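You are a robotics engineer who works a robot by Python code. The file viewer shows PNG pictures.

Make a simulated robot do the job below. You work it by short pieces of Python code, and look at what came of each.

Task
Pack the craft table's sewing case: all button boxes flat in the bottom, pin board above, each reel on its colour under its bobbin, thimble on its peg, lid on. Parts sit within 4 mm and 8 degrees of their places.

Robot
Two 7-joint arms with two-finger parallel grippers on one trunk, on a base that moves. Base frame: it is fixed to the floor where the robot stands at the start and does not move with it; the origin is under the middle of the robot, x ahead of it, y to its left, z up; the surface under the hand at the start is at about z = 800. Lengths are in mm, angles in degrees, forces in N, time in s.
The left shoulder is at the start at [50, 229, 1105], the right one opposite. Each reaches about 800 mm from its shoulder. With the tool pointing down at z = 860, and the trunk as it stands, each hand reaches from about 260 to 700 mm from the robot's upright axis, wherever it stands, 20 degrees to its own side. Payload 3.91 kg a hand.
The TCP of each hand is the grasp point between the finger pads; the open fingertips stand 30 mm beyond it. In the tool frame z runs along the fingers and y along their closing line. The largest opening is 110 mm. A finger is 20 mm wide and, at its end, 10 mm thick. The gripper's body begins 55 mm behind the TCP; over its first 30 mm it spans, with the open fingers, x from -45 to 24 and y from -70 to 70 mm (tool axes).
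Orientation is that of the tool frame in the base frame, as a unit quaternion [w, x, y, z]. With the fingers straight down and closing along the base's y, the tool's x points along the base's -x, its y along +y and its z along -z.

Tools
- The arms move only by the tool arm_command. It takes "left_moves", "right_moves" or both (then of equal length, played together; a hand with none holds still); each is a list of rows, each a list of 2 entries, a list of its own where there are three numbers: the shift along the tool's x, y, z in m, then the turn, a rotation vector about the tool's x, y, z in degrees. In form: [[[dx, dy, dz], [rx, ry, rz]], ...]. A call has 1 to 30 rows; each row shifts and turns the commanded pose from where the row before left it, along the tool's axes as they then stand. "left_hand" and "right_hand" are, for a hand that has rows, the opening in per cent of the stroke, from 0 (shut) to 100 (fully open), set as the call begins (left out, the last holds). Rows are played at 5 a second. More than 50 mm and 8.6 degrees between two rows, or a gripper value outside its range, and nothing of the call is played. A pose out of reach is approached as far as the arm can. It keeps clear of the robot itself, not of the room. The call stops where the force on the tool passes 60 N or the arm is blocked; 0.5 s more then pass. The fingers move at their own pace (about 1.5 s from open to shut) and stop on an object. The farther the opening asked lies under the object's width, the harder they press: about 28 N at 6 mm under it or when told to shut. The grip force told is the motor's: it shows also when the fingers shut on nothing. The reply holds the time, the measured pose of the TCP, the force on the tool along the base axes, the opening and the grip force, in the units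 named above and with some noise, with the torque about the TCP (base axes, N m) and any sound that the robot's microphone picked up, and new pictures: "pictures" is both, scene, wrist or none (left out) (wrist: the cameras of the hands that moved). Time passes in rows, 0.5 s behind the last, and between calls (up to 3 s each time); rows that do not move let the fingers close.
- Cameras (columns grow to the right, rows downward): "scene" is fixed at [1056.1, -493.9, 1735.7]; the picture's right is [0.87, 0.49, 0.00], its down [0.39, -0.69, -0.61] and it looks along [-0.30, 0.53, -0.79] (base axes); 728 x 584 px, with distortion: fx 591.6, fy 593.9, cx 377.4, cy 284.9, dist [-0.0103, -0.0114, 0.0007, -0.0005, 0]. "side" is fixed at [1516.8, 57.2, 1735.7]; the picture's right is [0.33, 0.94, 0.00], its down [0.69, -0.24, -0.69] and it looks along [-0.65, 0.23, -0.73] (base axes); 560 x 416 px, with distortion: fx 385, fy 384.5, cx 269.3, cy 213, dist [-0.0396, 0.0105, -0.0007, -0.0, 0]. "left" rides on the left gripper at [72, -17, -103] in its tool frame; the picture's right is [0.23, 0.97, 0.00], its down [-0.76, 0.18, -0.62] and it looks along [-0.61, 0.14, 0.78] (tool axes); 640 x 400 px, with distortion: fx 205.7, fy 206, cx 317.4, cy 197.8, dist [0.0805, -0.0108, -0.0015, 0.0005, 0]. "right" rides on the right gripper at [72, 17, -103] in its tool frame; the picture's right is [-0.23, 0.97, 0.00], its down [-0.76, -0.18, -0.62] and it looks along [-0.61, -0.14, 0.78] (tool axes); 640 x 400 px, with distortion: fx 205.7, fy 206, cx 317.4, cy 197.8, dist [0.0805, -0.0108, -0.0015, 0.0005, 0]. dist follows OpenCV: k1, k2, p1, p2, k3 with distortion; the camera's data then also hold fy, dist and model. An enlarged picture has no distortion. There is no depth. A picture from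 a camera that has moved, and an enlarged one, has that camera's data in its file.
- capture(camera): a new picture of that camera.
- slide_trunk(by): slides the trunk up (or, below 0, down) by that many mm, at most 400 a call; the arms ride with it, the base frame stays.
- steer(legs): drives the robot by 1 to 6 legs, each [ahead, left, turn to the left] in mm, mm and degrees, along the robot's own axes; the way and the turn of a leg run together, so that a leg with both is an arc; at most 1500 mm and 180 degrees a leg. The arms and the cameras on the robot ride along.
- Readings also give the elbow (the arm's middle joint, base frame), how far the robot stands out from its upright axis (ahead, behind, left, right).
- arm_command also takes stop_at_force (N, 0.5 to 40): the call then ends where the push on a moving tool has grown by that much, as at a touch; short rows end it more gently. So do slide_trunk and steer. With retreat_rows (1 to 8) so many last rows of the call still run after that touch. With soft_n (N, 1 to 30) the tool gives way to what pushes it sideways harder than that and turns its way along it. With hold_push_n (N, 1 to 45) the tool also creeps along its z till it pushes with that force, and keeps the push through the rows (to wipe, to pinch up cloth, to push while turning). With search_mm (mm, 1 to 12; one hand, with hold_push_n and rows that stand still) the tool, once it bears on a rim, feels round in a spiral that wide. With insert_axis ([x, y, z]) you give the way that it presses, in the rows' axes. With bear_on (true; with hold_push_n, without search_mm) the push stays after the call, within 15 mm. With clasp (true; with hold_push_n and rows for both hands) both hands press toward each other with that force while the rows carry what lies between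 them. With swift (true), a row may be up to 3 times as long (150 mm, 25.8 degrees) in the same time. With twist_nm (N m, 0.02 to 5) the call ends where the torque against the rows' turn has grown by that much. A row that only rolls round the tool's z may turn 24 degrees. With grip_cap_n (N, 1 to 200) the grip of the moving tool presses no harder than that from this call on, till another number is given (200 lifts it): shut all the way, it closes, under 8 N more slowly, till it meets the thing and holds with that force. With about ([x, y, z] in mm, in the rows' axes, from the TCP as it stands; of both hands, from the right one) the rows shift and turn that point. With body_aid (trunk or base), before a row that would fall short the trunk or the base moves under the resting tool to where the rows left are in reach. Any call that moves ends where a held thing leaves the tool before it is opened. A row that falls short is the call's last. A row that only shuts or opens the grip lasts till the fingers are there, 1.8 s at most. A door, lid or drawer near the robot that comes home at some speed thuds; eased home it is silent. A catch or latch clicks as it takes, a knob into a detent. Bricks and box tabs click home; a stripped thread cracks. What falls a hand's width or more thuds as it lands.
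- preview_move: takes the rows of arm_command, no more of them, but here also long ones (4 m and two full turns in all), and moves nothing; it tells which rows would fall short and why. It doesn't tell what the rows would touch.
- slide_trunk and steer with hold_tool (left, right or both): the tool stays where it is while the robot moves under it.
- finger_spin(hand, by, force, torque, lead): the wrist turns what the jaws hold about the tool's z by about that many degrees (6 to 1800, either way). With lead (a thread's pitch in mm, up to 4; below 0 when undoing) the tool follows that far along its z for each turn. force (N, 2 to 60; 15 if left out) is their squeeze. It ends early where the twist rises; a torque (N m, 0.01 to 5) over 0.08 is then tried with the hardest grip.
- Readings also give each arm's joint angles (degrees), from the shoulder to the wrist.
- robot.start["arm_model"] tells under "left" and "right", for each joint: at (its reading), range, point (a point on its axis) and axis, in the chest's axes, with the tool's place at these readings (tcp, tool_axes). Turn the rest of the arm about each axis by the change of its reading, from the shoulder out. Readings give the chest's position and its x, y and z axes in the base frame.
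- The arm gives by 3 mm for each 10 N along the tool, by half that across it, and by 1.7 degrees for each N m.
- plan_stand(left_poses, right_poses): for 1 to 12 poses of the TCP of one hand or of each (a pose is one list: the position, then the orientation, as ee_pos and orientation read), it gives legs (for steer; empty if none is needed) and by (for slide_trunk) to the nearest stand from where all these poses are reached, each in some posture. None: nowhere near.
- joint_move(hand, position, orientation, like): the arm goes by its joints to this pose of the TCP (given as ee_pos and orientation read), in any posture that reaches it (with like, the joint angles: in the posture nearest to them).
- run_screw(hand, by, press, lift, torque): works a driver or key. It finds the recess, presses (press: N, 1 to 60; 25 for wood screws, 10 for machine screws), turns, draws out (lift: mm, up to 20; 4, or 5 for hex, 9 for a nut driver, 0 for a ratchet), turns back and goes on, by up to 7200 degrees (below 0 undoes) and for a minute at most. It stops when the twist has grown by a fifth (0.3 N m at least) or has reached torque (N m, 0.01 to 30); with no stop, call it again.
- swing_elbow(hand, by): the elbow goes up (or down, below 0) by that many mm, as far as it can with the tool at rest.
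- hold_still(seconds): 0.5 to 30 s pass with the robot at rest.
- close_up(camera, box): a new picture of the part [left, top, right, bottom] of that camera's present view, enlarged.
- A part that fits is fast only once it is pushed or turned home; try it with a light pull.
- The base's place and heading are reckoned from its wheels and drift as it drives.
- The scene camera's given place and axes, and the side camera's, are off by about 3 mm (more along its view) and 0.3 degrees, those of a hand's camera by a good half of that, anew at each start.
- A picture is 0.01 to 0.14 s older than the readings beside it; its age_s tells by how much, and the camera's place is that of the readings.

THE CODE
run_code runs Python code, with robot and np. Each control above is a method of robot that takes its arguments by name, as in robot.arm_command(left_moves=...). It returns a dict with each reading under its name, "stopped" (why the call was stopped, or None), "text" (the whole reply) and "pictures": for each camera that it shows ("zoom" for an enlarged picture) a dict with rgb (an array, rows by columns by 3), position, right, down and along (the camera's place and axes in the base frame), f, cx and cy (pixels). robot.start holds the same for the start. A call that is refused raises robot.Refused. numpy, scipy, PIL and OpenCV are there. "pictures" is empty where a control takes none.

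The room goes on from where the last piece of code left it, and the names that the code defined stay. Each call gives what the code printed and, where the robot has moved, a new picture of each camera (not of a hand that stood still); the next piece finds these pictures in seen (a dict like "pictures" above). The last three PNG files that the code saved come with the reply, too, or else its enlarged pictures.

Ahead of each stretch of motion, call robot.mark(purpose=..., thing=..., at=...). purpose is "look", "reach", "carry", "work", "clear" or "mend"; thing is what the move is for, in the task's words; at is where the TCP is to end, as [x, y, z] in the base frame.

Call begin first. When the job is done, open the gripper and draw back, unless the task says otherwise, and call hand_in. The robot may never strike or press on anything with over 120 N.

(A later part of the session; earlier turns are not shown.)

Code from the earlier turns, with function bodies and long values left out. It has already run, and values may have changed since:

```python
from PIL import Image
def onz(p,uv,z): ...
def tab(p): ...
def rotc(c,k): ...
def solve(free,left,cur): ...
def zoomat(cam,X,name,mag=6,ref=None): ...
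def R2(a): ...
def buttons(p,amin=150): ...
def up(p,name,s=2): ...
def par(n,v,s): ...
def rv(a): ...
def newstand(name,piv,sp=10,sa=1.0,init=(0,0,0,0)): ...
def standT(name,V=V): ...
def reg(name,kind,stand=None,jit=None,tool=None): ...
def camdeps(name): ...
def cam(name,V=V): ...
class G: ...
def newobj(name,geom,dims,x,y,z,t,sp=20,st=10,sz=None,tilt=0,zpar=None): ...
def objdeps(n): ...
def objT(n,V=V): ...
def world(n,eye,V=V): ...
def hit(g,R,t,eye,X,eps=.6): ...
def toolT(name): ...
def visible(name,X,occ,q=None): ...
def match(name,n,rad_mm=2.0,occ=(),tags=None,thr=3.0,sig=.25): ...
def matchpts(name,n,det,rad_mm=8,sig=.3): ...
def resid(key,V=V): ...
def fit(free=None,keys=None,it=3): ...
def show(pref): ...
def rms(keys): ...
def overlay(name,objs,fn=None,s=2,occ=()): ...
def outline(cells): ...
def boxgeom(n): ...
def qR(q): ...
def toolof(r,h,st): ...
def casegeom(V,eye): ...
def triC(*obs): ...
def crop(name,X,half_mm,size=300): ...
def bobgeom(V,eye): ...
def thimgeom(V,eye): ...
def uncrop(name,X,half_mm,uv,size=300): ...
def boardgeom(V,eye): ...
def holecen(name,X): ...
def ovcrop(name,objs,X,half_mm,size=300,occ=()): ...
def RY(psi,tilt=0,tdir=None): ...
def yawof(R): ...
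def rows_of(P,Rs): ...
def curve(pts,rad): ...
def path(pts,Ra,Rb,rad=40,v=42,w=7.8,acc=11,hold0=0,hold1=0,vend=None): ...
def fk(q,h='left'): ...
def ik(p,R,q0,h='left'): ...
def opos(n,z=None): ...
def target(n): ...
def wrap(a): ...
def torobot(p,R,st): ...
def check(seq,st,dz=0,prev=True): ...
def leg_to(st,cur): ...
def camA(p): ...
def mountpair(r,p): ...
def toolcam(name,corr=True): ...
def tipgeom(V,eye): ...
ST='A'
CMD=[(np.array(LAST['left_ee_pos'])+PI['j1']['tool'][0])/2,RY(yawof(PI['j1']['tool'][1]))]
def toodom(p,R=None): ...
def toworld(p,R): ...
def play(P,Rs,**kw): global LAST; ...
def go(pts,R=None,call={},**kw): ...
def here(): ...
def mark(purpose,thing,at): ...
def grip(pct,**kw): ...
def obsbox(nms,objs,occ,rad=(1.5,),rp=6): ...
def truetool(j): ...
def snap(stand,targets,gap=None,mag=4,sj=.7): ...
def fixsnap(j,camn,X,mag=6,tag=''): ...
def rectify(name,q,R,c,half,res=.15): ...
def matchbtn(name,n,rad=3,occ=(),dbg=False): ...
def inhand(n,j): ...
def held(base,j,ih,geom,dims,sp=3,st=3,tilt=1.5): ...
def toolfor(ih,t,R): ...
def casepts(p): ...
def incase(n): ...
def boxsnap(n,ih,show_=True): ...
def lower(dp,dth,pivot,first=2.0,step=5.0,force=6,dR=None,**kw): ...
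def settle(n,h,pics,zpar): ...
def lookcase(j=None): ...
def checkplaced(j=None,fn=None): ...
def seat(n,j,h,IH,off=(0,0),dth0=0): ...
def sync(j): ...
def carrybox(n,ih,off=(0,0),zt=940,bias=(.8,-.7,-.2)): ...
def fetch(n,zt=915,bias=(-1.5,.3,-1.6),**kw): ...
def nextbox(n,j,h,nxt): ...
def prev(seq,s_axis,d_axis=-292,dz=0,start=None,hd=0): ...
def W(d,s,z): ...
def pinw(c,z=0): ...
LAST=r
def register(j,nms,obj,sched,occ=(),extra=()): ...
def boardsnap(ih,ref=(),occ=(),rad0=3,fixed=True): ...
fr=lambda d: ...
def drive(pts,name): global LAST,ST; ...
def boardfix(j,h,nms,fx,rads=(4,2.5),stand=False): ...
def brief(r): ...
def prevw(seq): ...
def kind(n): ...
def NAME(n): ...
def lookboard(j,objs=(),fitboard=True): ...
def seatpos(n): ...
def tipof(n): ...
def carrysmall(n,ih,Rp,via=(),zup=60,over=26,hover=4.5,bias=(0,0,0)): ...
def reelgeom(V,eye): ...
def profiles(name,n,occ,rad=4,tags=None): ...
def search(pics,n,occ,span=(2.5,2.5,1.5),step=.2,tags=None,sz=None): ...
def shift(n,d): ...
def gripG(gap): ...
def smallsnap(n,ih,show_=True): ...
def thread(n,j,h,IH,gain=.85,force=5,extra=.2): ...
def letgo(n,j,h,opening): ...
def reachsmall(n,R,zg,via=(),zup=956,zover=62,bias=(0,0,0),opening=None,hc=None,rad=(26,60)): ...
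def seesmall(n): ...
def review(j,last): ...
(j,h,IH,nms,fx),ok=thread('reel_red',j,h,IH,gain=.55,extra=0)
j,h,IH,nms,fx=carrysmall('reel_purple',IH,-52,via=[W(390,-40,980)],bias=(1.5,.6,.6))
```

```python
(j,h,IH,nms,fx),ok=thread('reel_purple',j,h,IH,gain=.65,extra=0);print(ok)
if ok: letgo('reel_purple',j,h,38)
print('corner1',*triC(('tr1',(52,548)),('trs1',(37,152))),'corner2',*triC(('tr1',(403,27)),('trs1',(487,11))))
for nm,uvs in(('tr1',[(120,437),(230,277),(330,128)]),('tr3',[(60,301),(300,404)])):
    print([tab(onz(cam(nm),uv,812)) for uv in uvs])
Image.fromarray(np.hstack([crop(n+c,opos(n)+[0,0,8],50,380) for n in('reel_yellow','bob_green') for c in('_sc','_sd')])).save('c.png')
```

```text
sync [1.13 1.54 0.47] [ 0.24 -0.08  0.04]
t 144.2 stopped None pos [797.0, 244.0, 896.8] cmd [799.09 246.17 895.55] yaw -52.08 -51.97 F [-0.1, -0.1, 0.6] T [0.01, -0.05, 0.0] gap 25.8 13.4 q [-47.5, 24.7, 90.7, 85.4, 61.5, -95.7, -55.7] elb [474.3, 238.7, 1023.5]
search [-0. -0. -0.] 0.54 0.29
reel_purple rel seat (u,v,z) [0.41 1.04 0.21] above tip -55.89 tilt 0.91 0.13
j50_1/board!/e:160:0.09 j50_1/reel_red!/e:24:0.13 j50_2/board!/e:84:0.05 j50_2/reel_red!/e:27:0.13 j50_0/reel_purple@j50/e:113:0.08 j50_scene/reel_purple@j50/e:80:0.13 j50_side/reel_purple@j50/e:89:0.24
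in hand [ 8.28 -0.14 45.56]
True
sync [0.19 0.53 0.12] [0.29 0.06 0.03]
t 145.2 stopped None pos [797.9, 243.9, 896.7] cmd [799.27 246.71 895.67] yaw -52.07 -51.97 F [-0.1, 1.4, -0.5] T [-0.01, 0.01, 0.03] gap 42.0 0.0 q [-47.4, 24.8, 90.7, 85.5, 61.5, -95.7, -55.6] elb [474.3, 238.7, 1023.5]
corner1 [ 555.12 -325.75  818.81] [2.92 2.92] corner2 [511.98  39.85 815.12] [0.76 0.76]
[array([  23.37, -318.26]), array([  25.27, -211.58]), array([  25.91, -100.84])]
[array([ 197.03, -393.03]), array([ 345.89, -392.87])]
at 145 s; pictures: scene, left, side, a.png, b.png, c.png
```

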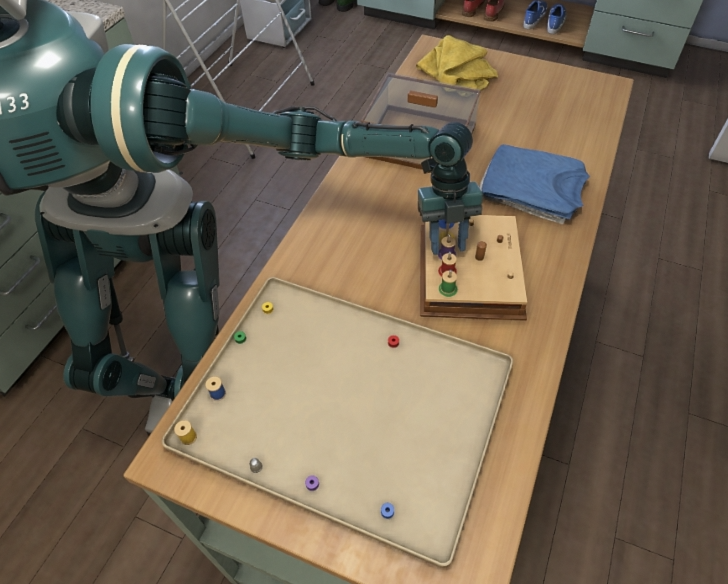

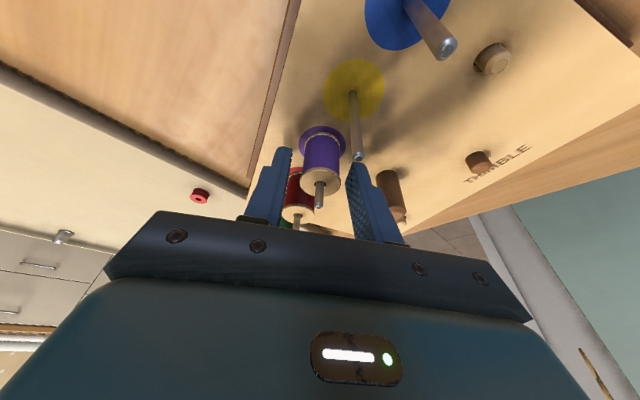

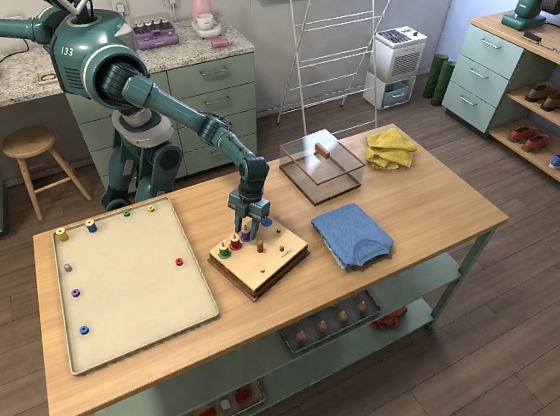

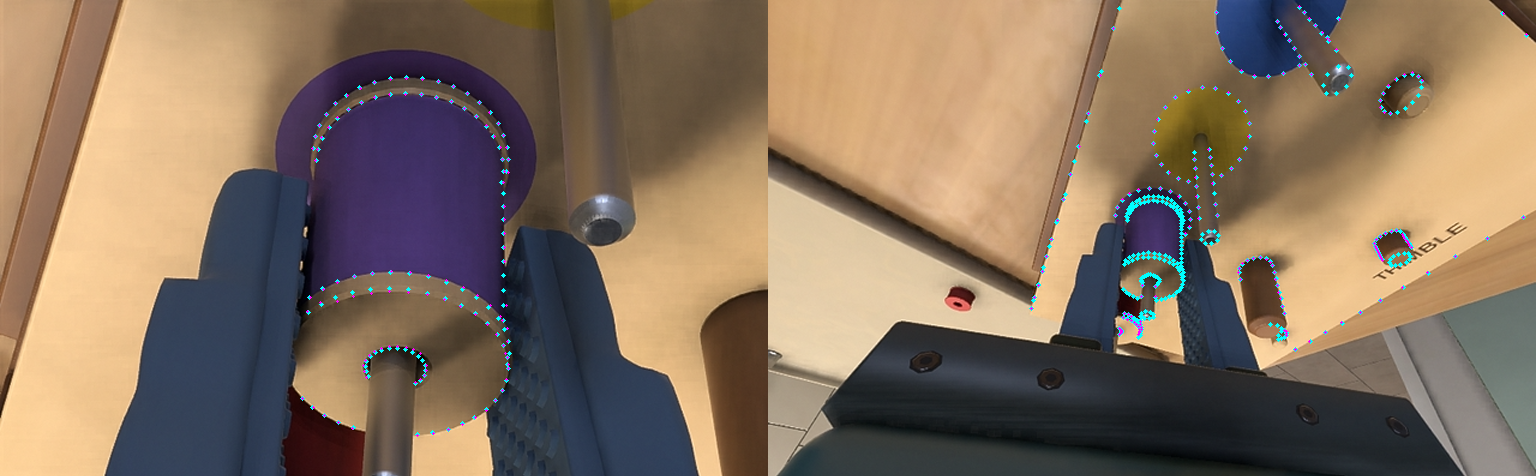

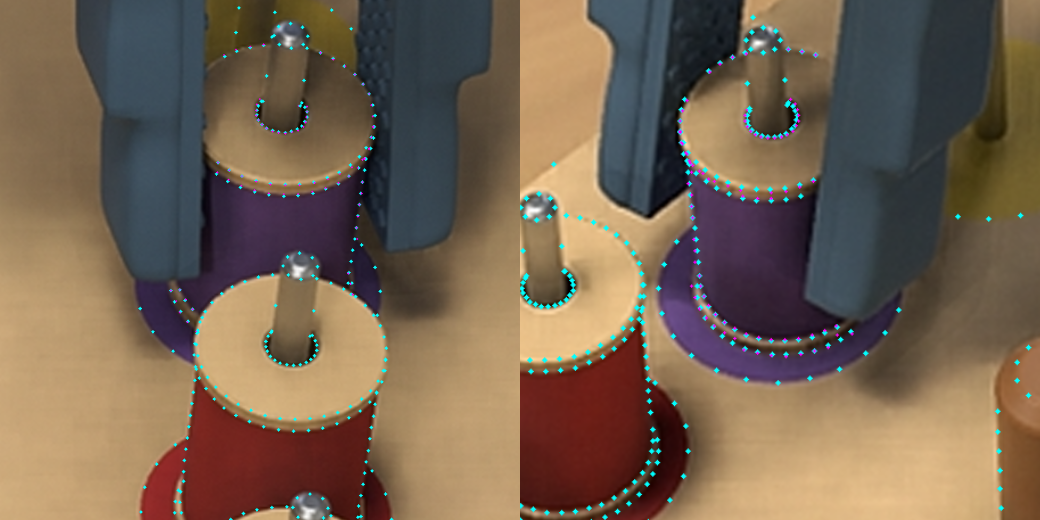

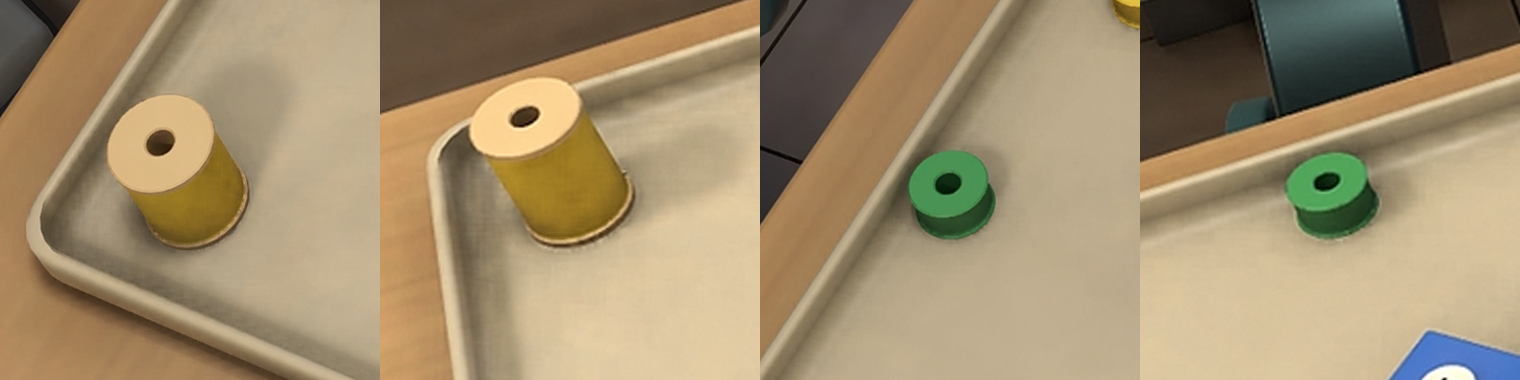

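```python
j,IH,nms=reachsmall('reel_yellow',RY(-66),48,via=[W(290,-90,955)],zup=958,bias=(-1.5,-.5,-1.2))
review(j,'reel_purple!')
```

```text
t 149.8 stopped None pos [577.4, -294.0, 851.9] cmd [ 581.28 -290.76  852.7 ] yaw -66.08 -65.97 F [-0.2, -0.3, 0.1] T [-0.01, -0.02, 0.05] gap 42.0 0.1 q [21.4, 51.0, -35.2, 112.2, 53.6, -96.4, 42.9] elb [660.0, -6.2, 1020.3]
search [0.3 1.8 2.4] 0.53 0.17
j51_1/reel_yellow/e:143:0.12 j51_0/reel_blue/e:54:0.22 j51_0/bob_purple/e:51:0.15 j51_0/thimble/e:55:0.35
sync [-2.78 -1.97 -1.47] [-0.05 -0.19  0.1 ]
tool - part (world) [-1.28 -1.47 47.73] in tool [ 0.92  1.64 47.74]
k52sceneA/board!/e:212:0.06 k52sceneA/reel_purple!/e:113:0.15 k52sceneB/board!/e:180:0.06 k52sceneB/reel_purple!/e:114:0.14 k52side/board!/e:272:0.06 k52side/reel_purple!/e:122:0.29
board rel case [ 0.09 -0.61 43.67] 0.29 0.0 -0.02
reel_purple! [ 0.18  0.21 -0.  ]
at 150 s; pictures: scene, left, side, a.png, b.png
```

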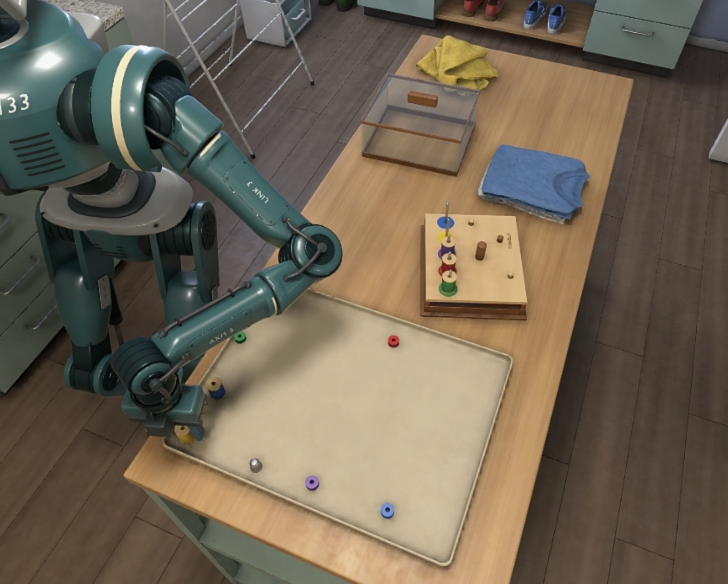

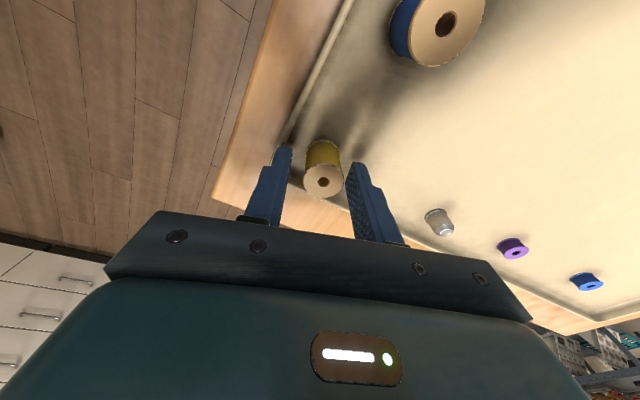

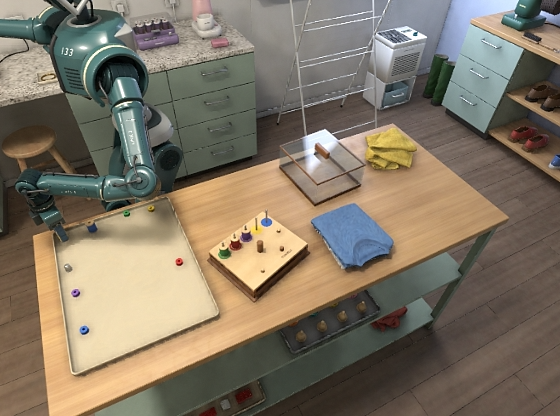

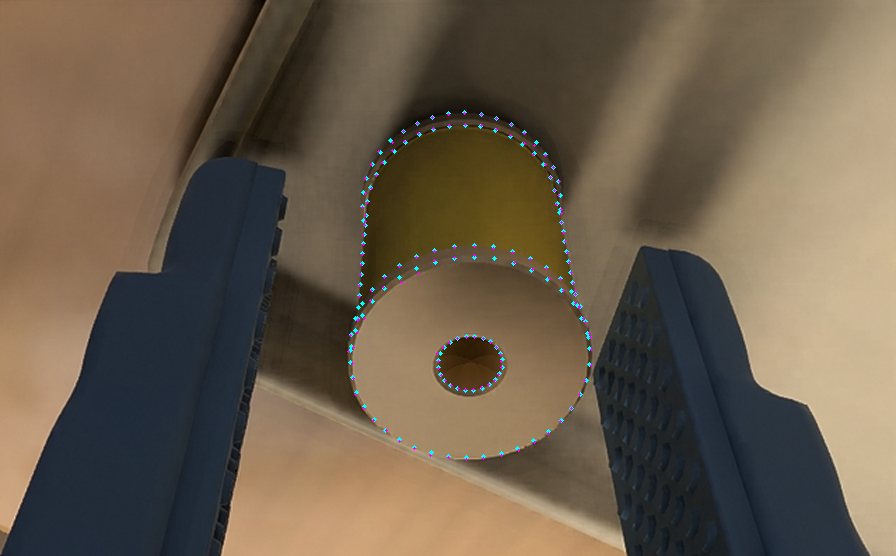

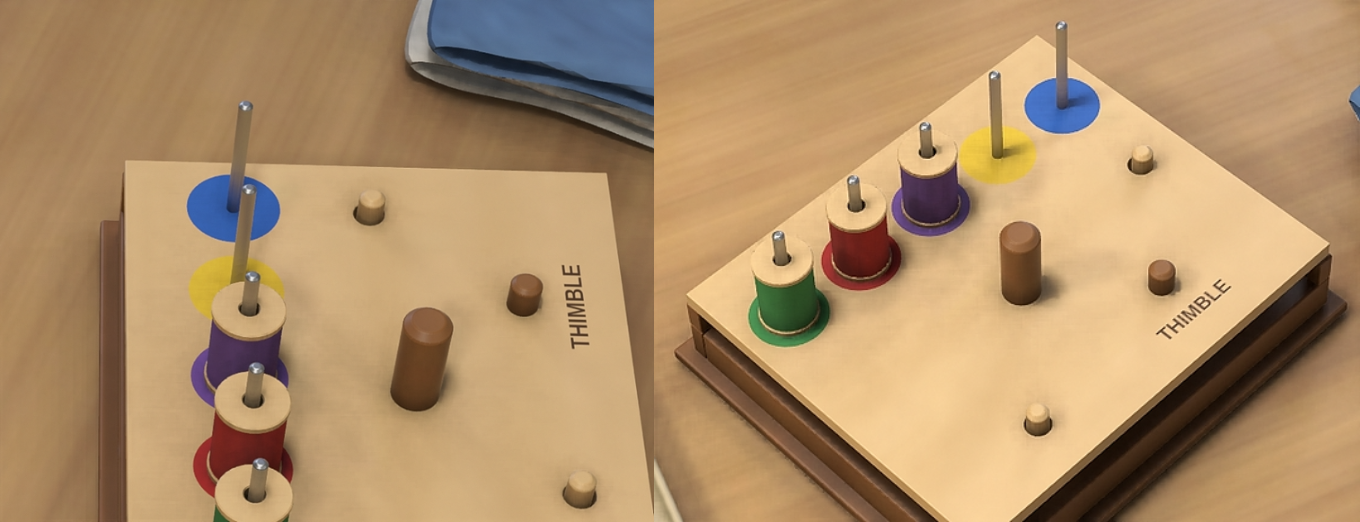

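```python
def gripc(ih,dz=0,dx=0,**kw):
    """centre on the part while the fingers close"""
    p,R=CMD;d=R@np.array([dx,ih[1][1]+.15,0])*.9+[0,0,dz]
    if np.linalg.norm(d)<.7: return grip(0,**kw),ih
    r=play([p,p+d]+[p+d]*4,[R]*6,left_hand=0,**kw);return r,(ih[0],ih[1]-R.T@d)
r,IH=gripc(IH)
j,h,IH,nms,fx=carrysmall('reel_yellow',IH,-62,via=[W(285,-90,982)],bias=(2.2,1.5,1))
```

```text
t 150.9 stopped None pos [579.6, -292.9, 853.5] cmd [ 579.98 -292.07  851.24] yaw -66.08 -65.97 F [0.3, 0.8, 0.2] T [-0.02, 0.0, 0.0] gap 25.7 13.6 q [21.2, 51.4, -34.9, 112.3, 53.8, -96.2, 42.7] elb [661.5, -1.3, 1020.0]
t 155.5 stopped None pos [781.7, 278.5, 958.5] cmd [780.77 279.04 956.61] yaw -62.01 -61.97 F [-0.4, -0.5, 0.0] T [0.01, -0.01, 0.05] gap 25.7 13.8 q [56.0, 140.5, -112.3, 87.1, 126.2, -51.4, -64.3] elb [541.4, 253.1, 1324.7]
search [-0. -0. -0.] 0.49 0.25
reel_yellow rel seat (u,v,z) [-0.31 -0.9  60.46] above tip 4.35 tilt -0.12 -0.1
j53_1/board!/e:139:0.17 j53_1/reel_red!/e:47:0.55 j53_1/reel_purple!/e:3:0.42 j53_2/board!/e:117:0.09 j53_2/reel_purple!/e:3:0.28 j53_0/reel_yellow@j53/e:131:0.08 j53_scene/reel_yellow@j53/e:111:0.09 j53_side/reel_yellow@j53/e:71:0.15
in hand [ 0.81 -0.26 47.68]
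at 156 s; pictures: scene, left, side, a.png, b.png
```

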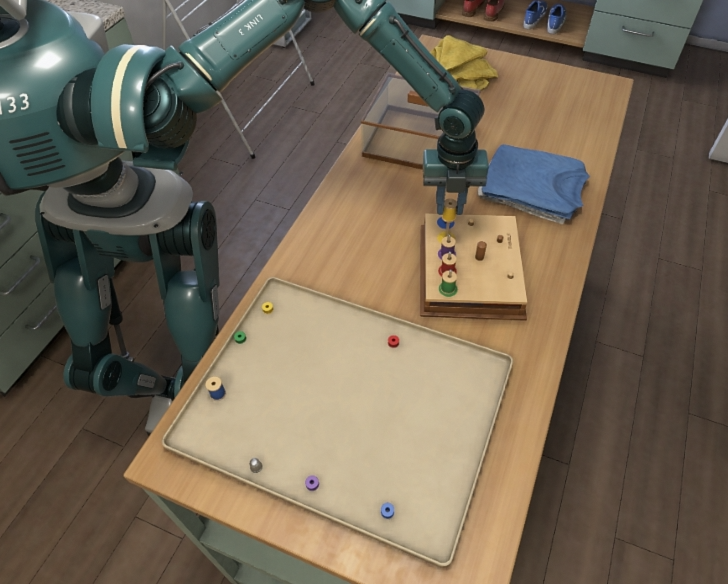

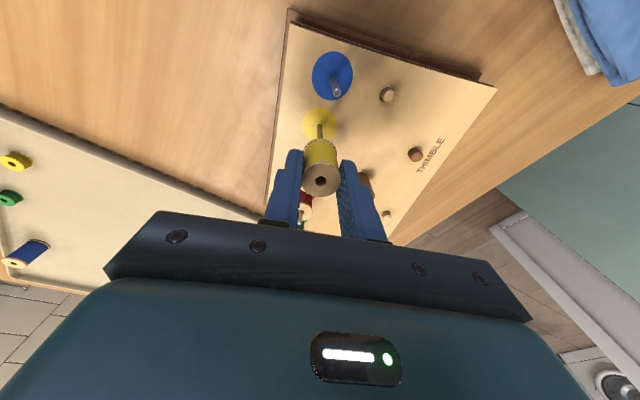

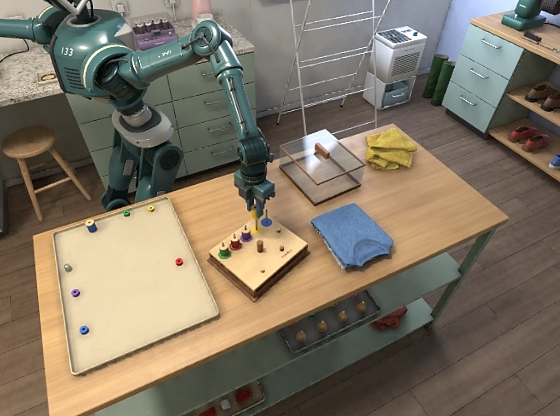

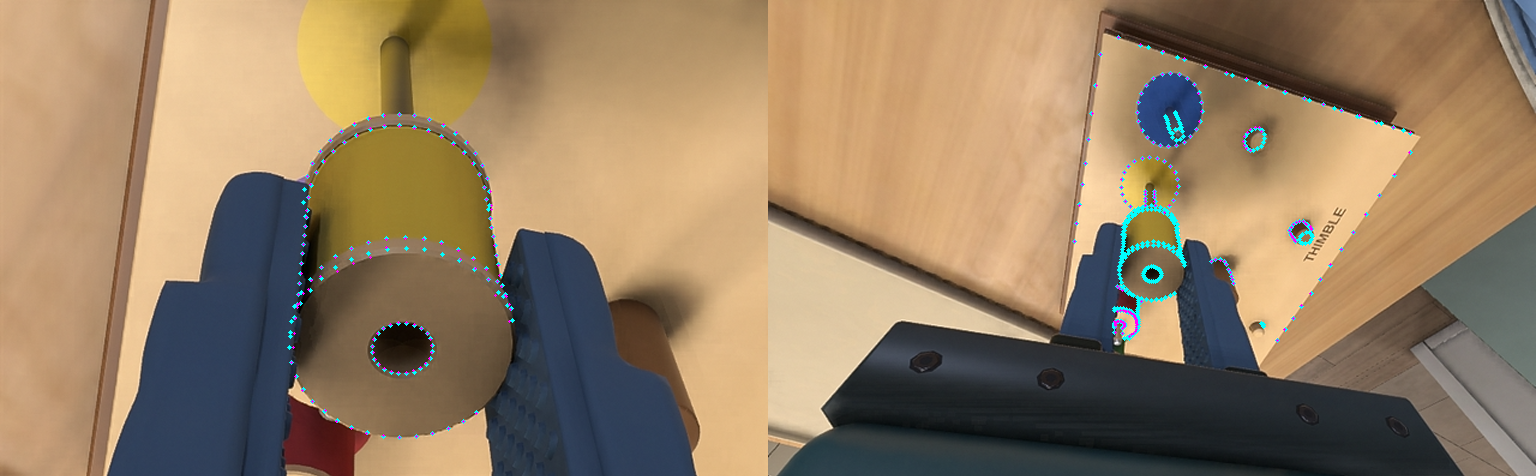

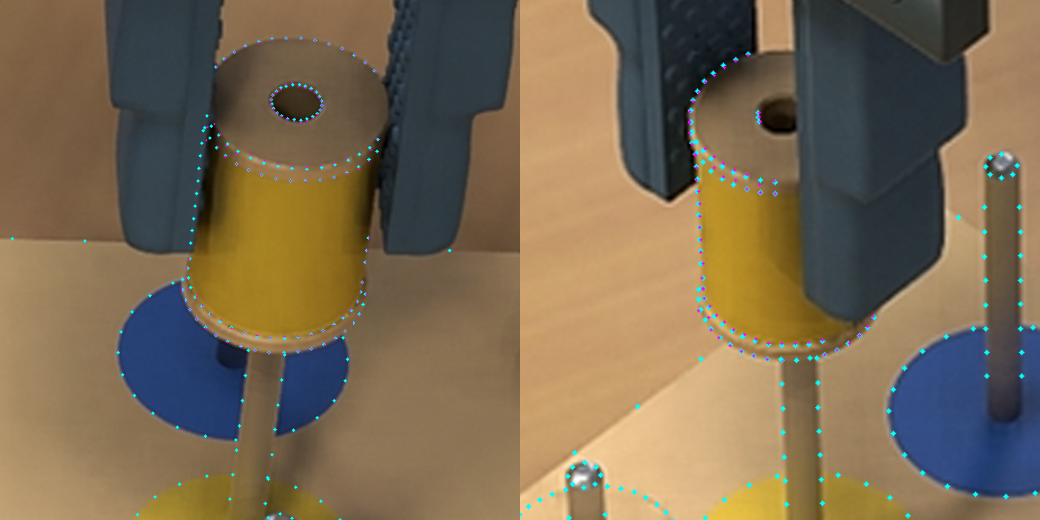

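```python
def go(pts,R=None,call={},**kw):
    Rs_,ts=standT(ST);pts=[CMD[0]]+[toodom(p) for p in pts];Rb=CMD[1] if R is None else Rs_.T@R
    P,Rs=path(pts,CMD[1],Rb,**kw);t=robot.preview_move(left_moves=rows_of(P,Rs))['text']
    if 'every row is in reach' not in t: raise RuntimeError(t)
    return play(P,Rs,**call)
(j,h,IH,nms,fx),ok=thread('reel_yellow',j,h,IH,gain=.7,extra=0);print(ok)
if ok:
    letgo('reel_yellow',j,h,38)
    j,IH,nms=reachsmall('reel_blue',RY(-62),48,via=[W(280,-70,955)],zup=958,zover=50,bias=(-2.2,-1.2,-1.2))
    review(j,'reel_yellow!')
```

```text
sync [2.13 0.66 0.79] [ 0.02 -0.23  0.1 ]
t 158.9 stopped None pos [782.8, 279.0, 899.9] cmd [782.82 280.36 896.95] yaw -62.01 -61.97 F [-0.8, 0.0, 0.0] T [0.0, 0.01, -0.01] gap 25.7 13.7 q [61.4, 134.7, -121.2, 83.9, 125.8, -45.0, -64.5] elb [563.1, 252.5, 1293.3]
search [-0.  -0.  -0.2] 0.46 0.27
reel_yellow rel seat (u,v,z) [ 0.19 -0.3   1.5 ] above tip -54.61 tilt 0.49 -0.14
j54_1/board!/e:123:0.11 j54_1/reel_purple!/e:27:0.19 j54_2/board!/e:96:0.08 j54_2/reel_purple!/e:27:0.13 j54_0/reel_yellow@j54/e:123:0.10 j54_scene/reel_yellow@j54/e:72:0.16 j54_side/reel_yellow@j54/e:72:0.27
in hand [ 1.   -0.24 47.69]
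True
sync [ 0.31 -0.11  1.5 ] [ 0.06 -0.27  0.09]
t 159.5 stopped None pos [782.8, 279.0, 899.8] cmd [783.13 280.25 898.45] yaw -61.85 -61.97 F [0.2, -0.1, 1.2] T [0.02, 0.01, -0.02] gap 41.8 0.0 q [61.4, 134.7, -121.2, 83.9, 125.8, -45.0, -64.5] elb [561.6, 254.4, 1293.8]
t 163.6 stopped None pos [571.6, -202.5, 851.2] cmd [ 574.77 -202.04  852.7 ] yaw -62.1 -61.97 F [0.3, -0.4, 0.3] T [0.01, -0.02, 0.02] gap 41.8 0.1 q [3.8, 68.4, -30.2, 127.4, 57.0, -84.3, 53.3] elb [686.6, 74.8, 1080.9]
search [-0.9  0.3  1.2] 0.6 0.17
j55_1/reel_blue/e:142:0.08
sync [-1.54  0.03 -1.97] [ 0.07 -0.15 -0.03]
tool - part (world) [ 0.66  1.23 47.23] in tool [-0.78 -1.3  47.22]
k56sceneA/board!/e:189:0.07 k56sceneA/reel_yellow!/e:106:0.16 k56sceneB/board!/e:166:0.06 k56sceneB/reel_yellow!/e:54:0.12 k56side/board!/e:253:0.07 k56side/reel_yellow!/e:117:0.21
board rel case [ 0.09 -0.61 43.67] 0.29 0.0 -0.02
reel_yellow! [-0.01 -0.37 -0.08]
at 164 s; pictures: scene, left, side, a.png, b.png
```

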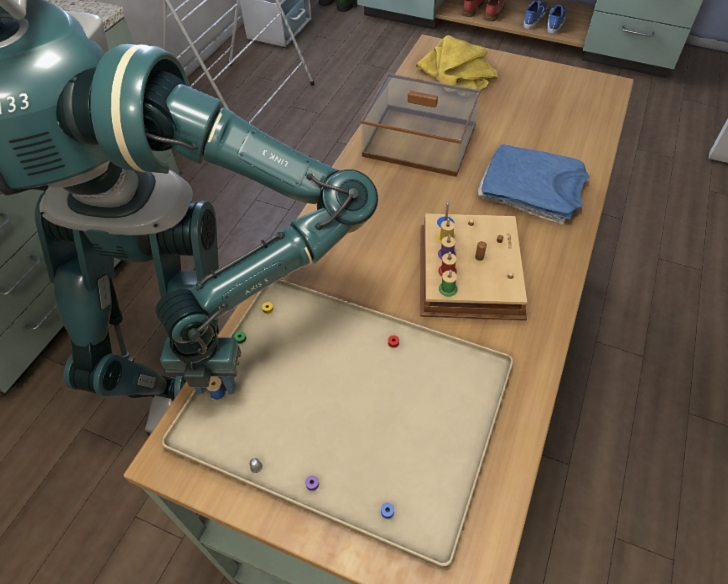

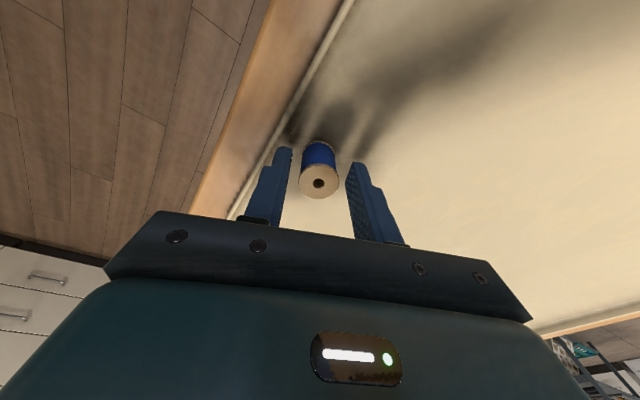

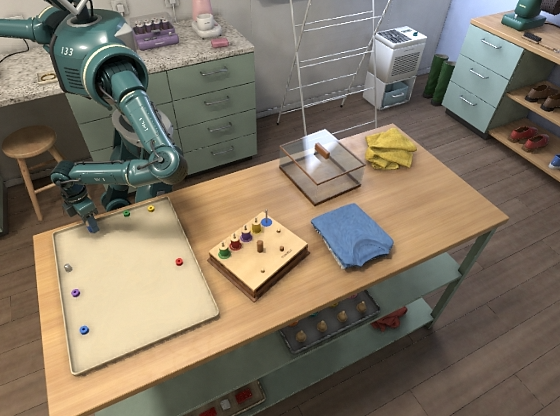

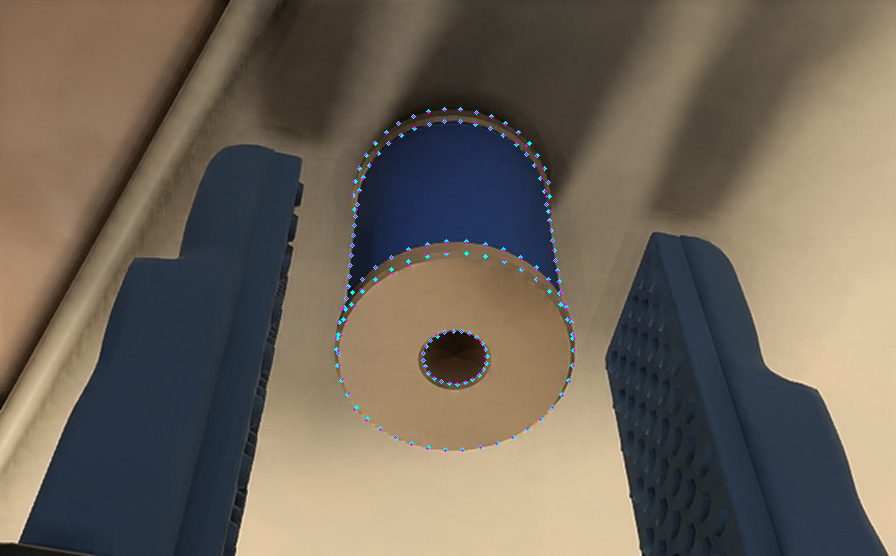

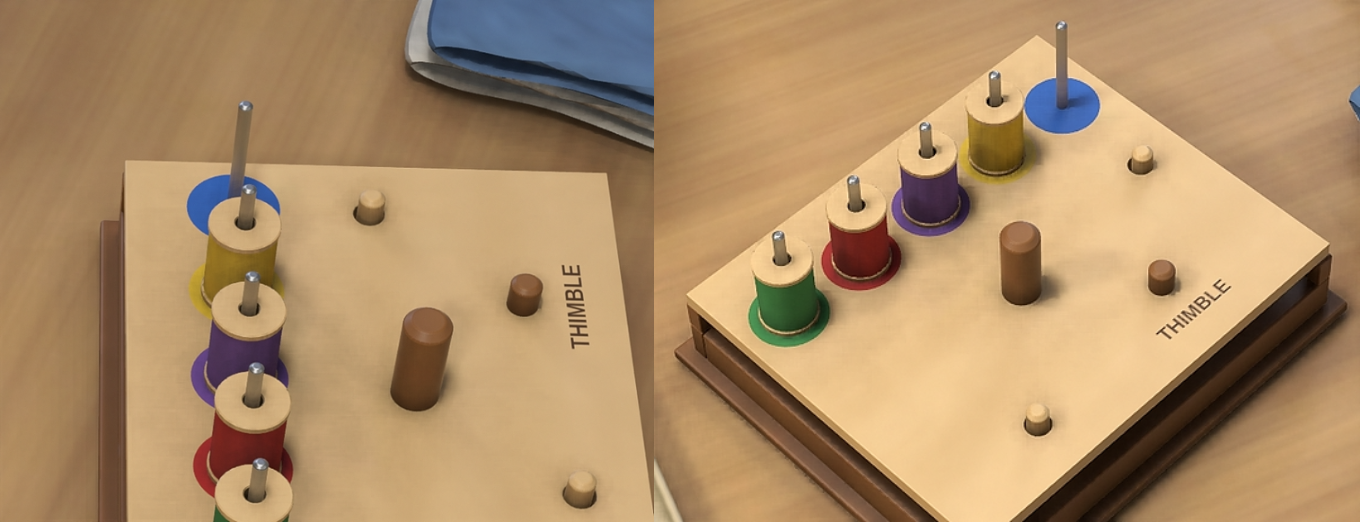

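```python
r,IH=gripc(IH)
j,h,IH,nms,fx=carrysmall('reel_blue',IH,-62,via=[W(270,-70,982)],zup=50,bias=(1.8,.3,1))
```

```text
t 165.6 stopped None pos [571.6, -202.5, 851.3] cmd [ 572.32 -202.49  850.73] yaw -62.1 -61.97 F [-0.5, -0.2, -0.1] T [0.02, 0.03, -0.01] gap 25.9 13.4 q [3.8, 68.4, -30.2, 127.4, 57.0, -84.2, 53.4] elb [683.0, 75.0, 1082.4]
t 169.9 stopped None pos [761.8, 320.0, 958.1] cmd [761.19 320.21 956.1 ] yaw -62.1 -61.97 F [0.3, -0.9, 1.2] T [0.03, 0.0, 0.02] gap 25.9 13.4 q [60.9, 144.4, -115.6, 83.9, 124.6, -53.9, -70.2] elb [515.5, 264.5, 1316.8]
search [-0.  -0.  -0.4] 0.54 0.27
reel_blue rel seat (u,v,z) [-0.16  1.07 60.86] above tip 4.75 tilt 0.29 -0.13
j57_1/board!/e:82:0.12 j57_1/reel_purple!/e:32:0.17 j57_1/reel_yellow!/e:2:0.34 j57_2/board!/e:84:0.07 j57_2/reel_yellow!/e:2:0.44 j57_0/reel_blue@j57/e:114:0.06 j57_scene/reel_blue@j57/e:123:0.10 j57_side/reel_blue@j57/e:91:0.13
in hand [-0.58 -0.17 47.42]
at 170 s; pictures: scene, left, side, a.png, b.png
```

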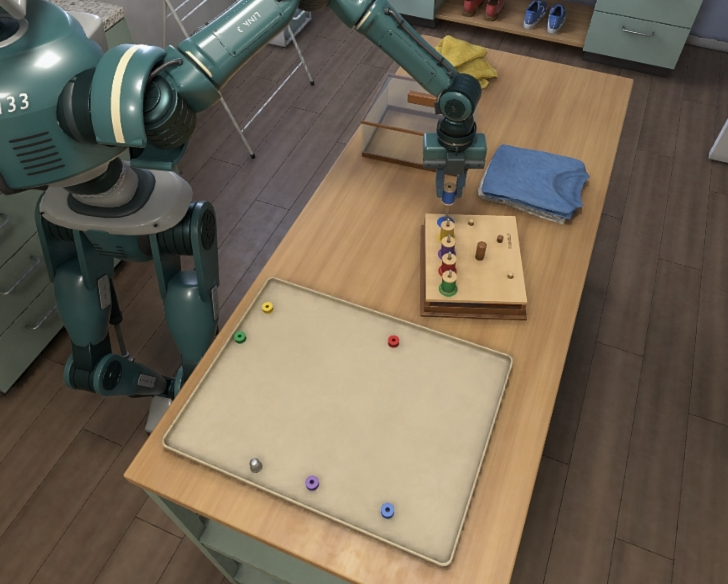

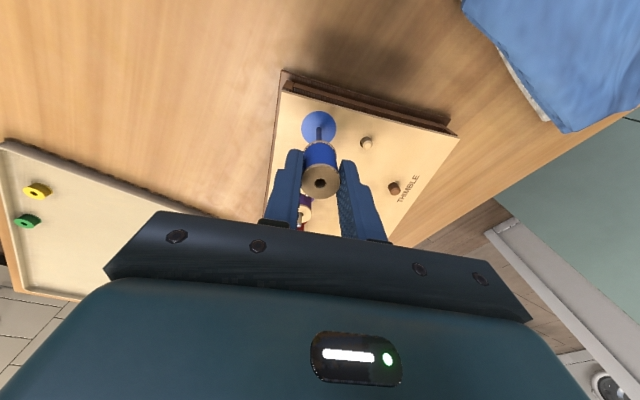

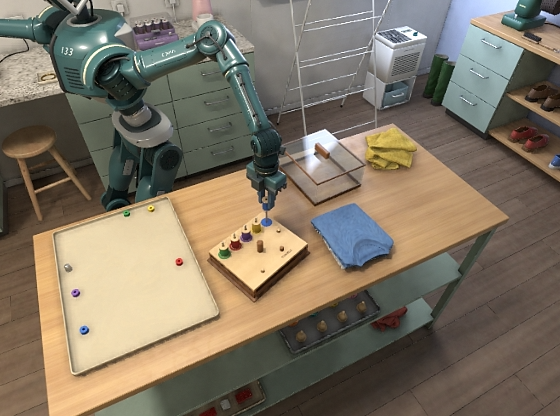

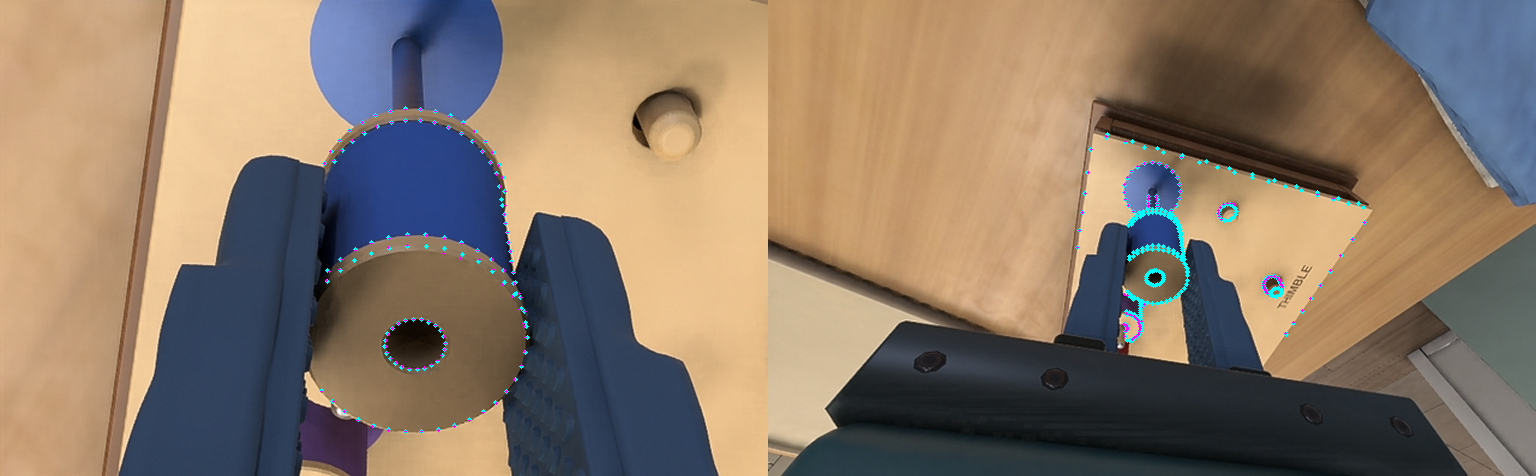

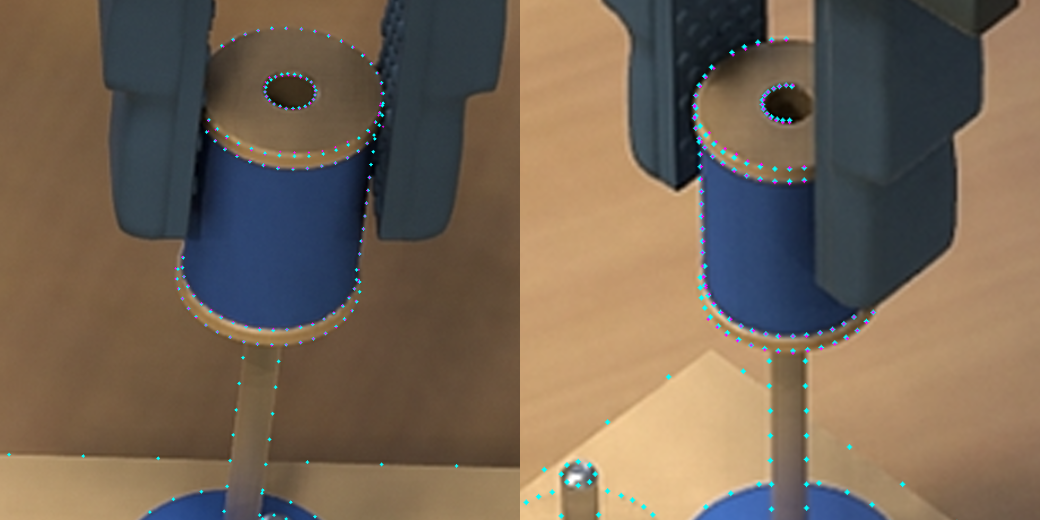

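```python
(j,h,IH,nms,fx),ok=thread('reel_blue',j,h,IH,gain=.7,extra=.7);print(ok)
if ok:
    letgo('reel_blue',j,h,35)
    j,IH,nms=reachsmall('bob_red',RY(-62),33.5,via=[W(312,-20,950)],zup=958,zover=70,bias=(-.8,-.3,-1.6))
    review(j,'reel_blue!')
```

```text
sync [1.07 1.   1.44] [-0.   -0.19  0.08]
t 173.8 stopped stopped in row 15 (left hand): the force on the tool changed by as much as was asked; the commanded pose now lies on the row's line, as far along as the tool got pos [761.5, 318.5, 898.1] cmd [761.5 318.5 898.1] yaw -62.1 -62.1 F [-0.2, -0.7, 0.7] T [-0.01, 0.02, -0.02] gap 25.9 13.4 q [67.1, 139.4, -124.3, 80.8, 123.4, -47.7, -69.9] elb [535.0, 270.2, 1282.1]
   !! ["stopped in row 15 (left hand): the force on the tool changed by as much as was asked; the commanded pose now lies on the row's line, as far along as the tool got"]
search [-0.  -0.   0.2] 0.51 0.29
reel_blue rel seat (u,v,z) [-0.27  0.34  0.14] above tip -55.97 tilt 0.56 -0.21
j58_1/board!/e:75:0.13 j58_1/reel_yellow!/e:14:0.27 j58_2/board!/e:56:0.09 j58_2/reel_yellow!/e:18:0.18 j58_0/reel_blue@j58/e:121:0.10 j58_scene/reel_blue@j58/e:87:0.14 j58_side/reel_blue@j58/e:84:0.17
in hand [-0.5  -0.17 47.17]
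True
sync [ 0.99  1.95 -1.53] [-0.1   0.06  0.21]
t 174.4 stopped None pos [761.5, 318.5, 898.0] cmd [762.49 320.45 896.57] yaw -62.1 -62.1 F [0.0, 0.0, -0.8] T [0.02, 0.0, 0.03] gap 38.9 0.1 q [67.1, 139.4, -124.3, 80.8, 123.4, -47.7, -69.9] elb [535.0, 270.2, 1282.1]
t 177.5 stopped None pos [793.2, 34.6, 838.3] cmd [793.69  36.59 838.6 ] yaw -62.01 -61.97 F [0.3, -0.1, -0.7] T [-0.05, -0.03, -0.02] gap 38.9 0.1 q [29.8, 110.3, -90.3, 99.4, 108.8, -31.6, -14.1] elb [673.2, 142.9, 1282.6]
search [-0.9 -0.   0.6] 0.63 0.16
j59_1/bob_red/e:69:0.07
sync [ 0.38 -0.29 -0.74] [0.   0.23 0.19]
tool - part (world) [ 1.18  0.01 34.36] in tool [ 0.48 -0.92 34.36]
k60sceneA/board!/e:161:0.06 k60sceneA/reel_blue!/e:109:0.10 k60sceneB/board!/e:147:0.05 k60side/board!/e:233:0.07 k60side/reel_blue!/e:131:0.25
board rel case [ 0.11 -0.62 43.68] 0.3 -0.0 -0.01
reel_blue! [-0.46  0.22  0.09]
at 178 s; pictures: scene, left, side, a.png, b.png
```

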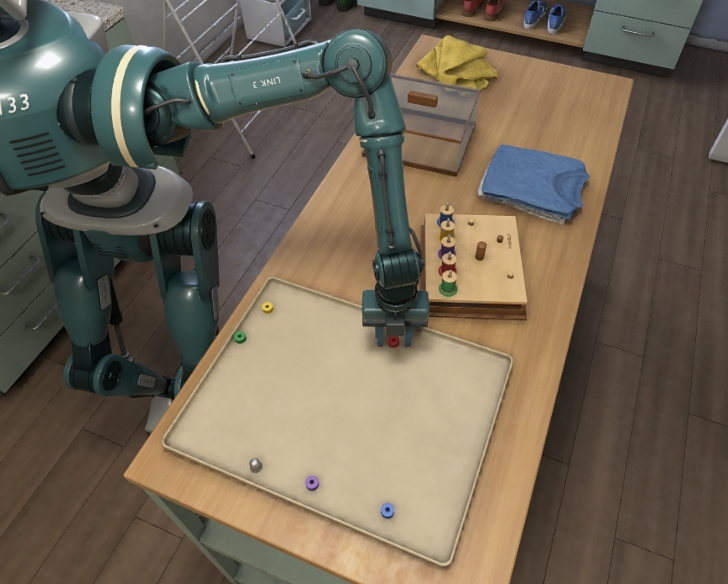

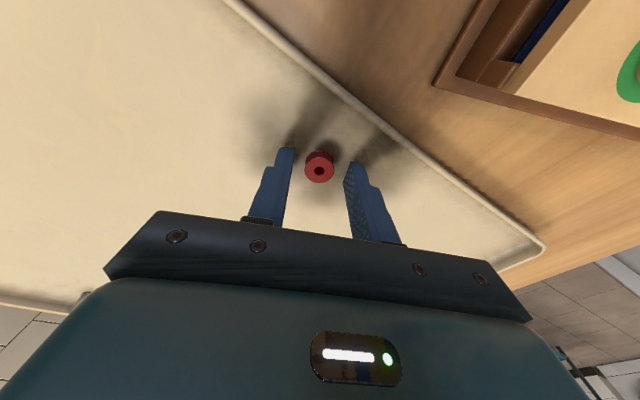

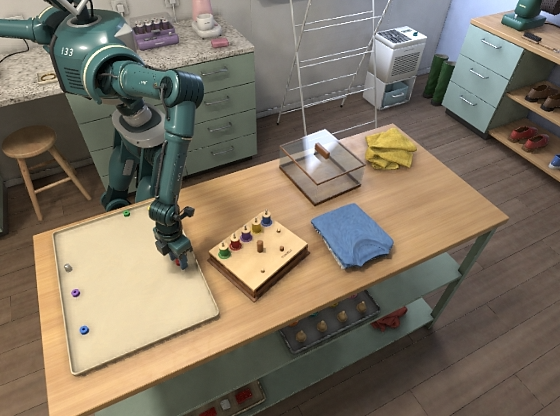

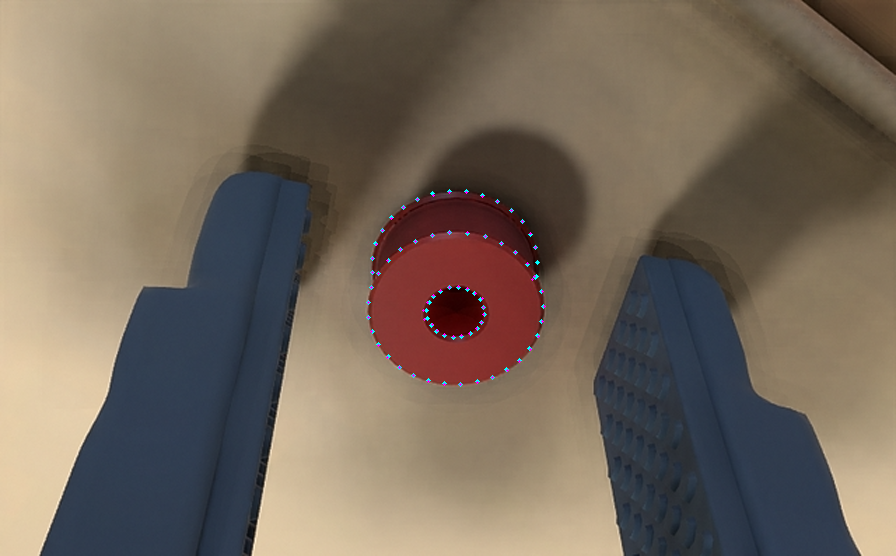

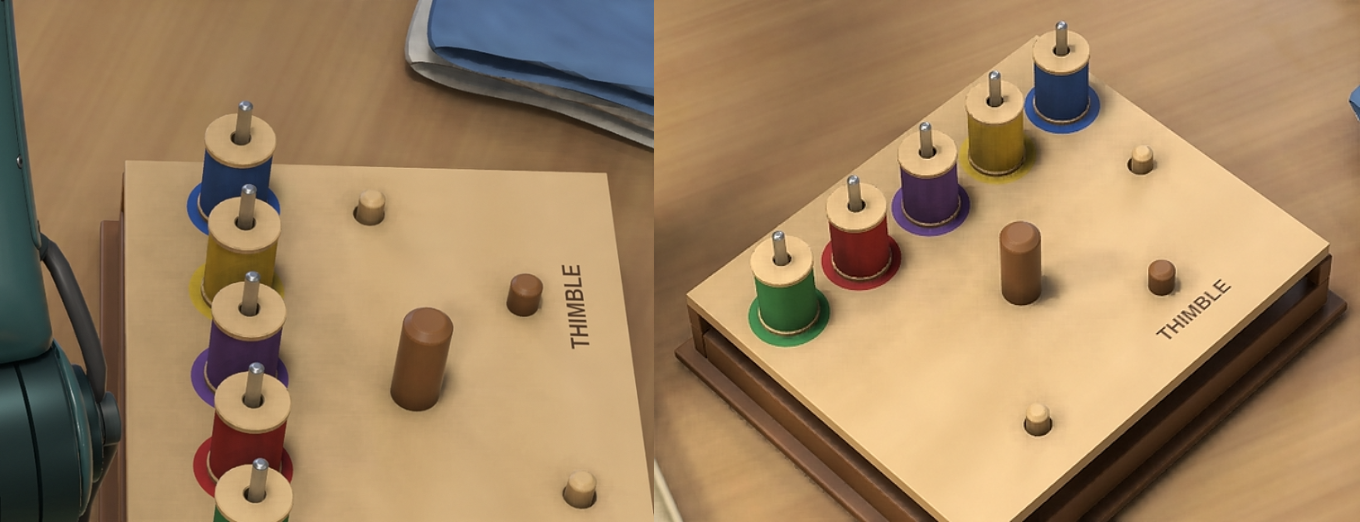

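```python
CMD[1]=rv([-.1,.25,.13])@CMD[1]
def play(P,Rs,**kw):
    global LAST
    rows=rows_of(P,Rs);assert len(rows)<=30,len(rows)
    r=robot.arm_command(left_moves=rows,**kw);LAST=r
    if r['stopped']:
        p=np.array(r['left_ee_pos'],float);i=int(np.argmin([np.linalg.norm(a-p) for a in P]))
        CMD[:]=[p,Rs[i].copy() if "row's line" in r['stopped'] else qR(r['left_orientation'])]
    else: CMD[:]=[P[-1].copy(),Rs[-1].copy()]
    brief(r);return r
r,IH=gripc(IH,dz=32.2-IH[1][2])
j,h,IH,nms,fx=carrysmall('bob_red',IH,-62,zup=128,bias=(.3,.3,.8))
```

```text
t 178.8 stopped None pos [791.7, 35.1, 836.1] cmd [793.46  35.98 835.7 ] yaw -62.01 -61.84 F [0.6, 0.9, 0.6] T [-0.01, 0.0, 0.04] gap 19.9 13.2 q [29.6, 110.0, -90.3, 99.5, 108.3, -31.2, -13.5] elb [675.5, 142.8, 1280.2]
t 181.7 stopped None pos [820.9, 201.7, 943.3] cmd [820.98 203.73 941.28] yaw -62.01 -61.97 F [0.2, 0.0, 0.1] T [0.0, -0.01, -0.01] gap 19.9 13.5 q [51.9, 131.5, -105.7, 88.3, 124.1, -50.0, -52.1] elb [583.7, 225.2, 1317.8]
search [ 0.2 -0.2 -0. ] 0.54 0.24
bob_red rel seat (u,v,z) [ 0.06  0.64 22.67] above tip 4.52 tilt 0.13 -0.65
j61_1/board!/e:130:0.12 j61_1/reel_green!/e:26:0.38 j61_1/reel_red!/e:56:0.23 j61_1/reel_purple!/e:80:0.25 j61_1/reel_yellow!/e:49:0.19 j61_2/board!/e:87:0.09 j61_2/reel_green!/e:24:0.24 j61_2/reel_red!/e:50:0.17 j61_2/reel_purple!/e:79:0.24 j61_0/bob_red@j61/e:55:0.06 j61_scene/bob_red@j61/e:56:0.09 j61_side/bob_red@j61/e:20:0.15
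in hand [ 0.23 -0.07 32.11]
at 182 s; pictures: scene, left, side, a.png, b.png
```

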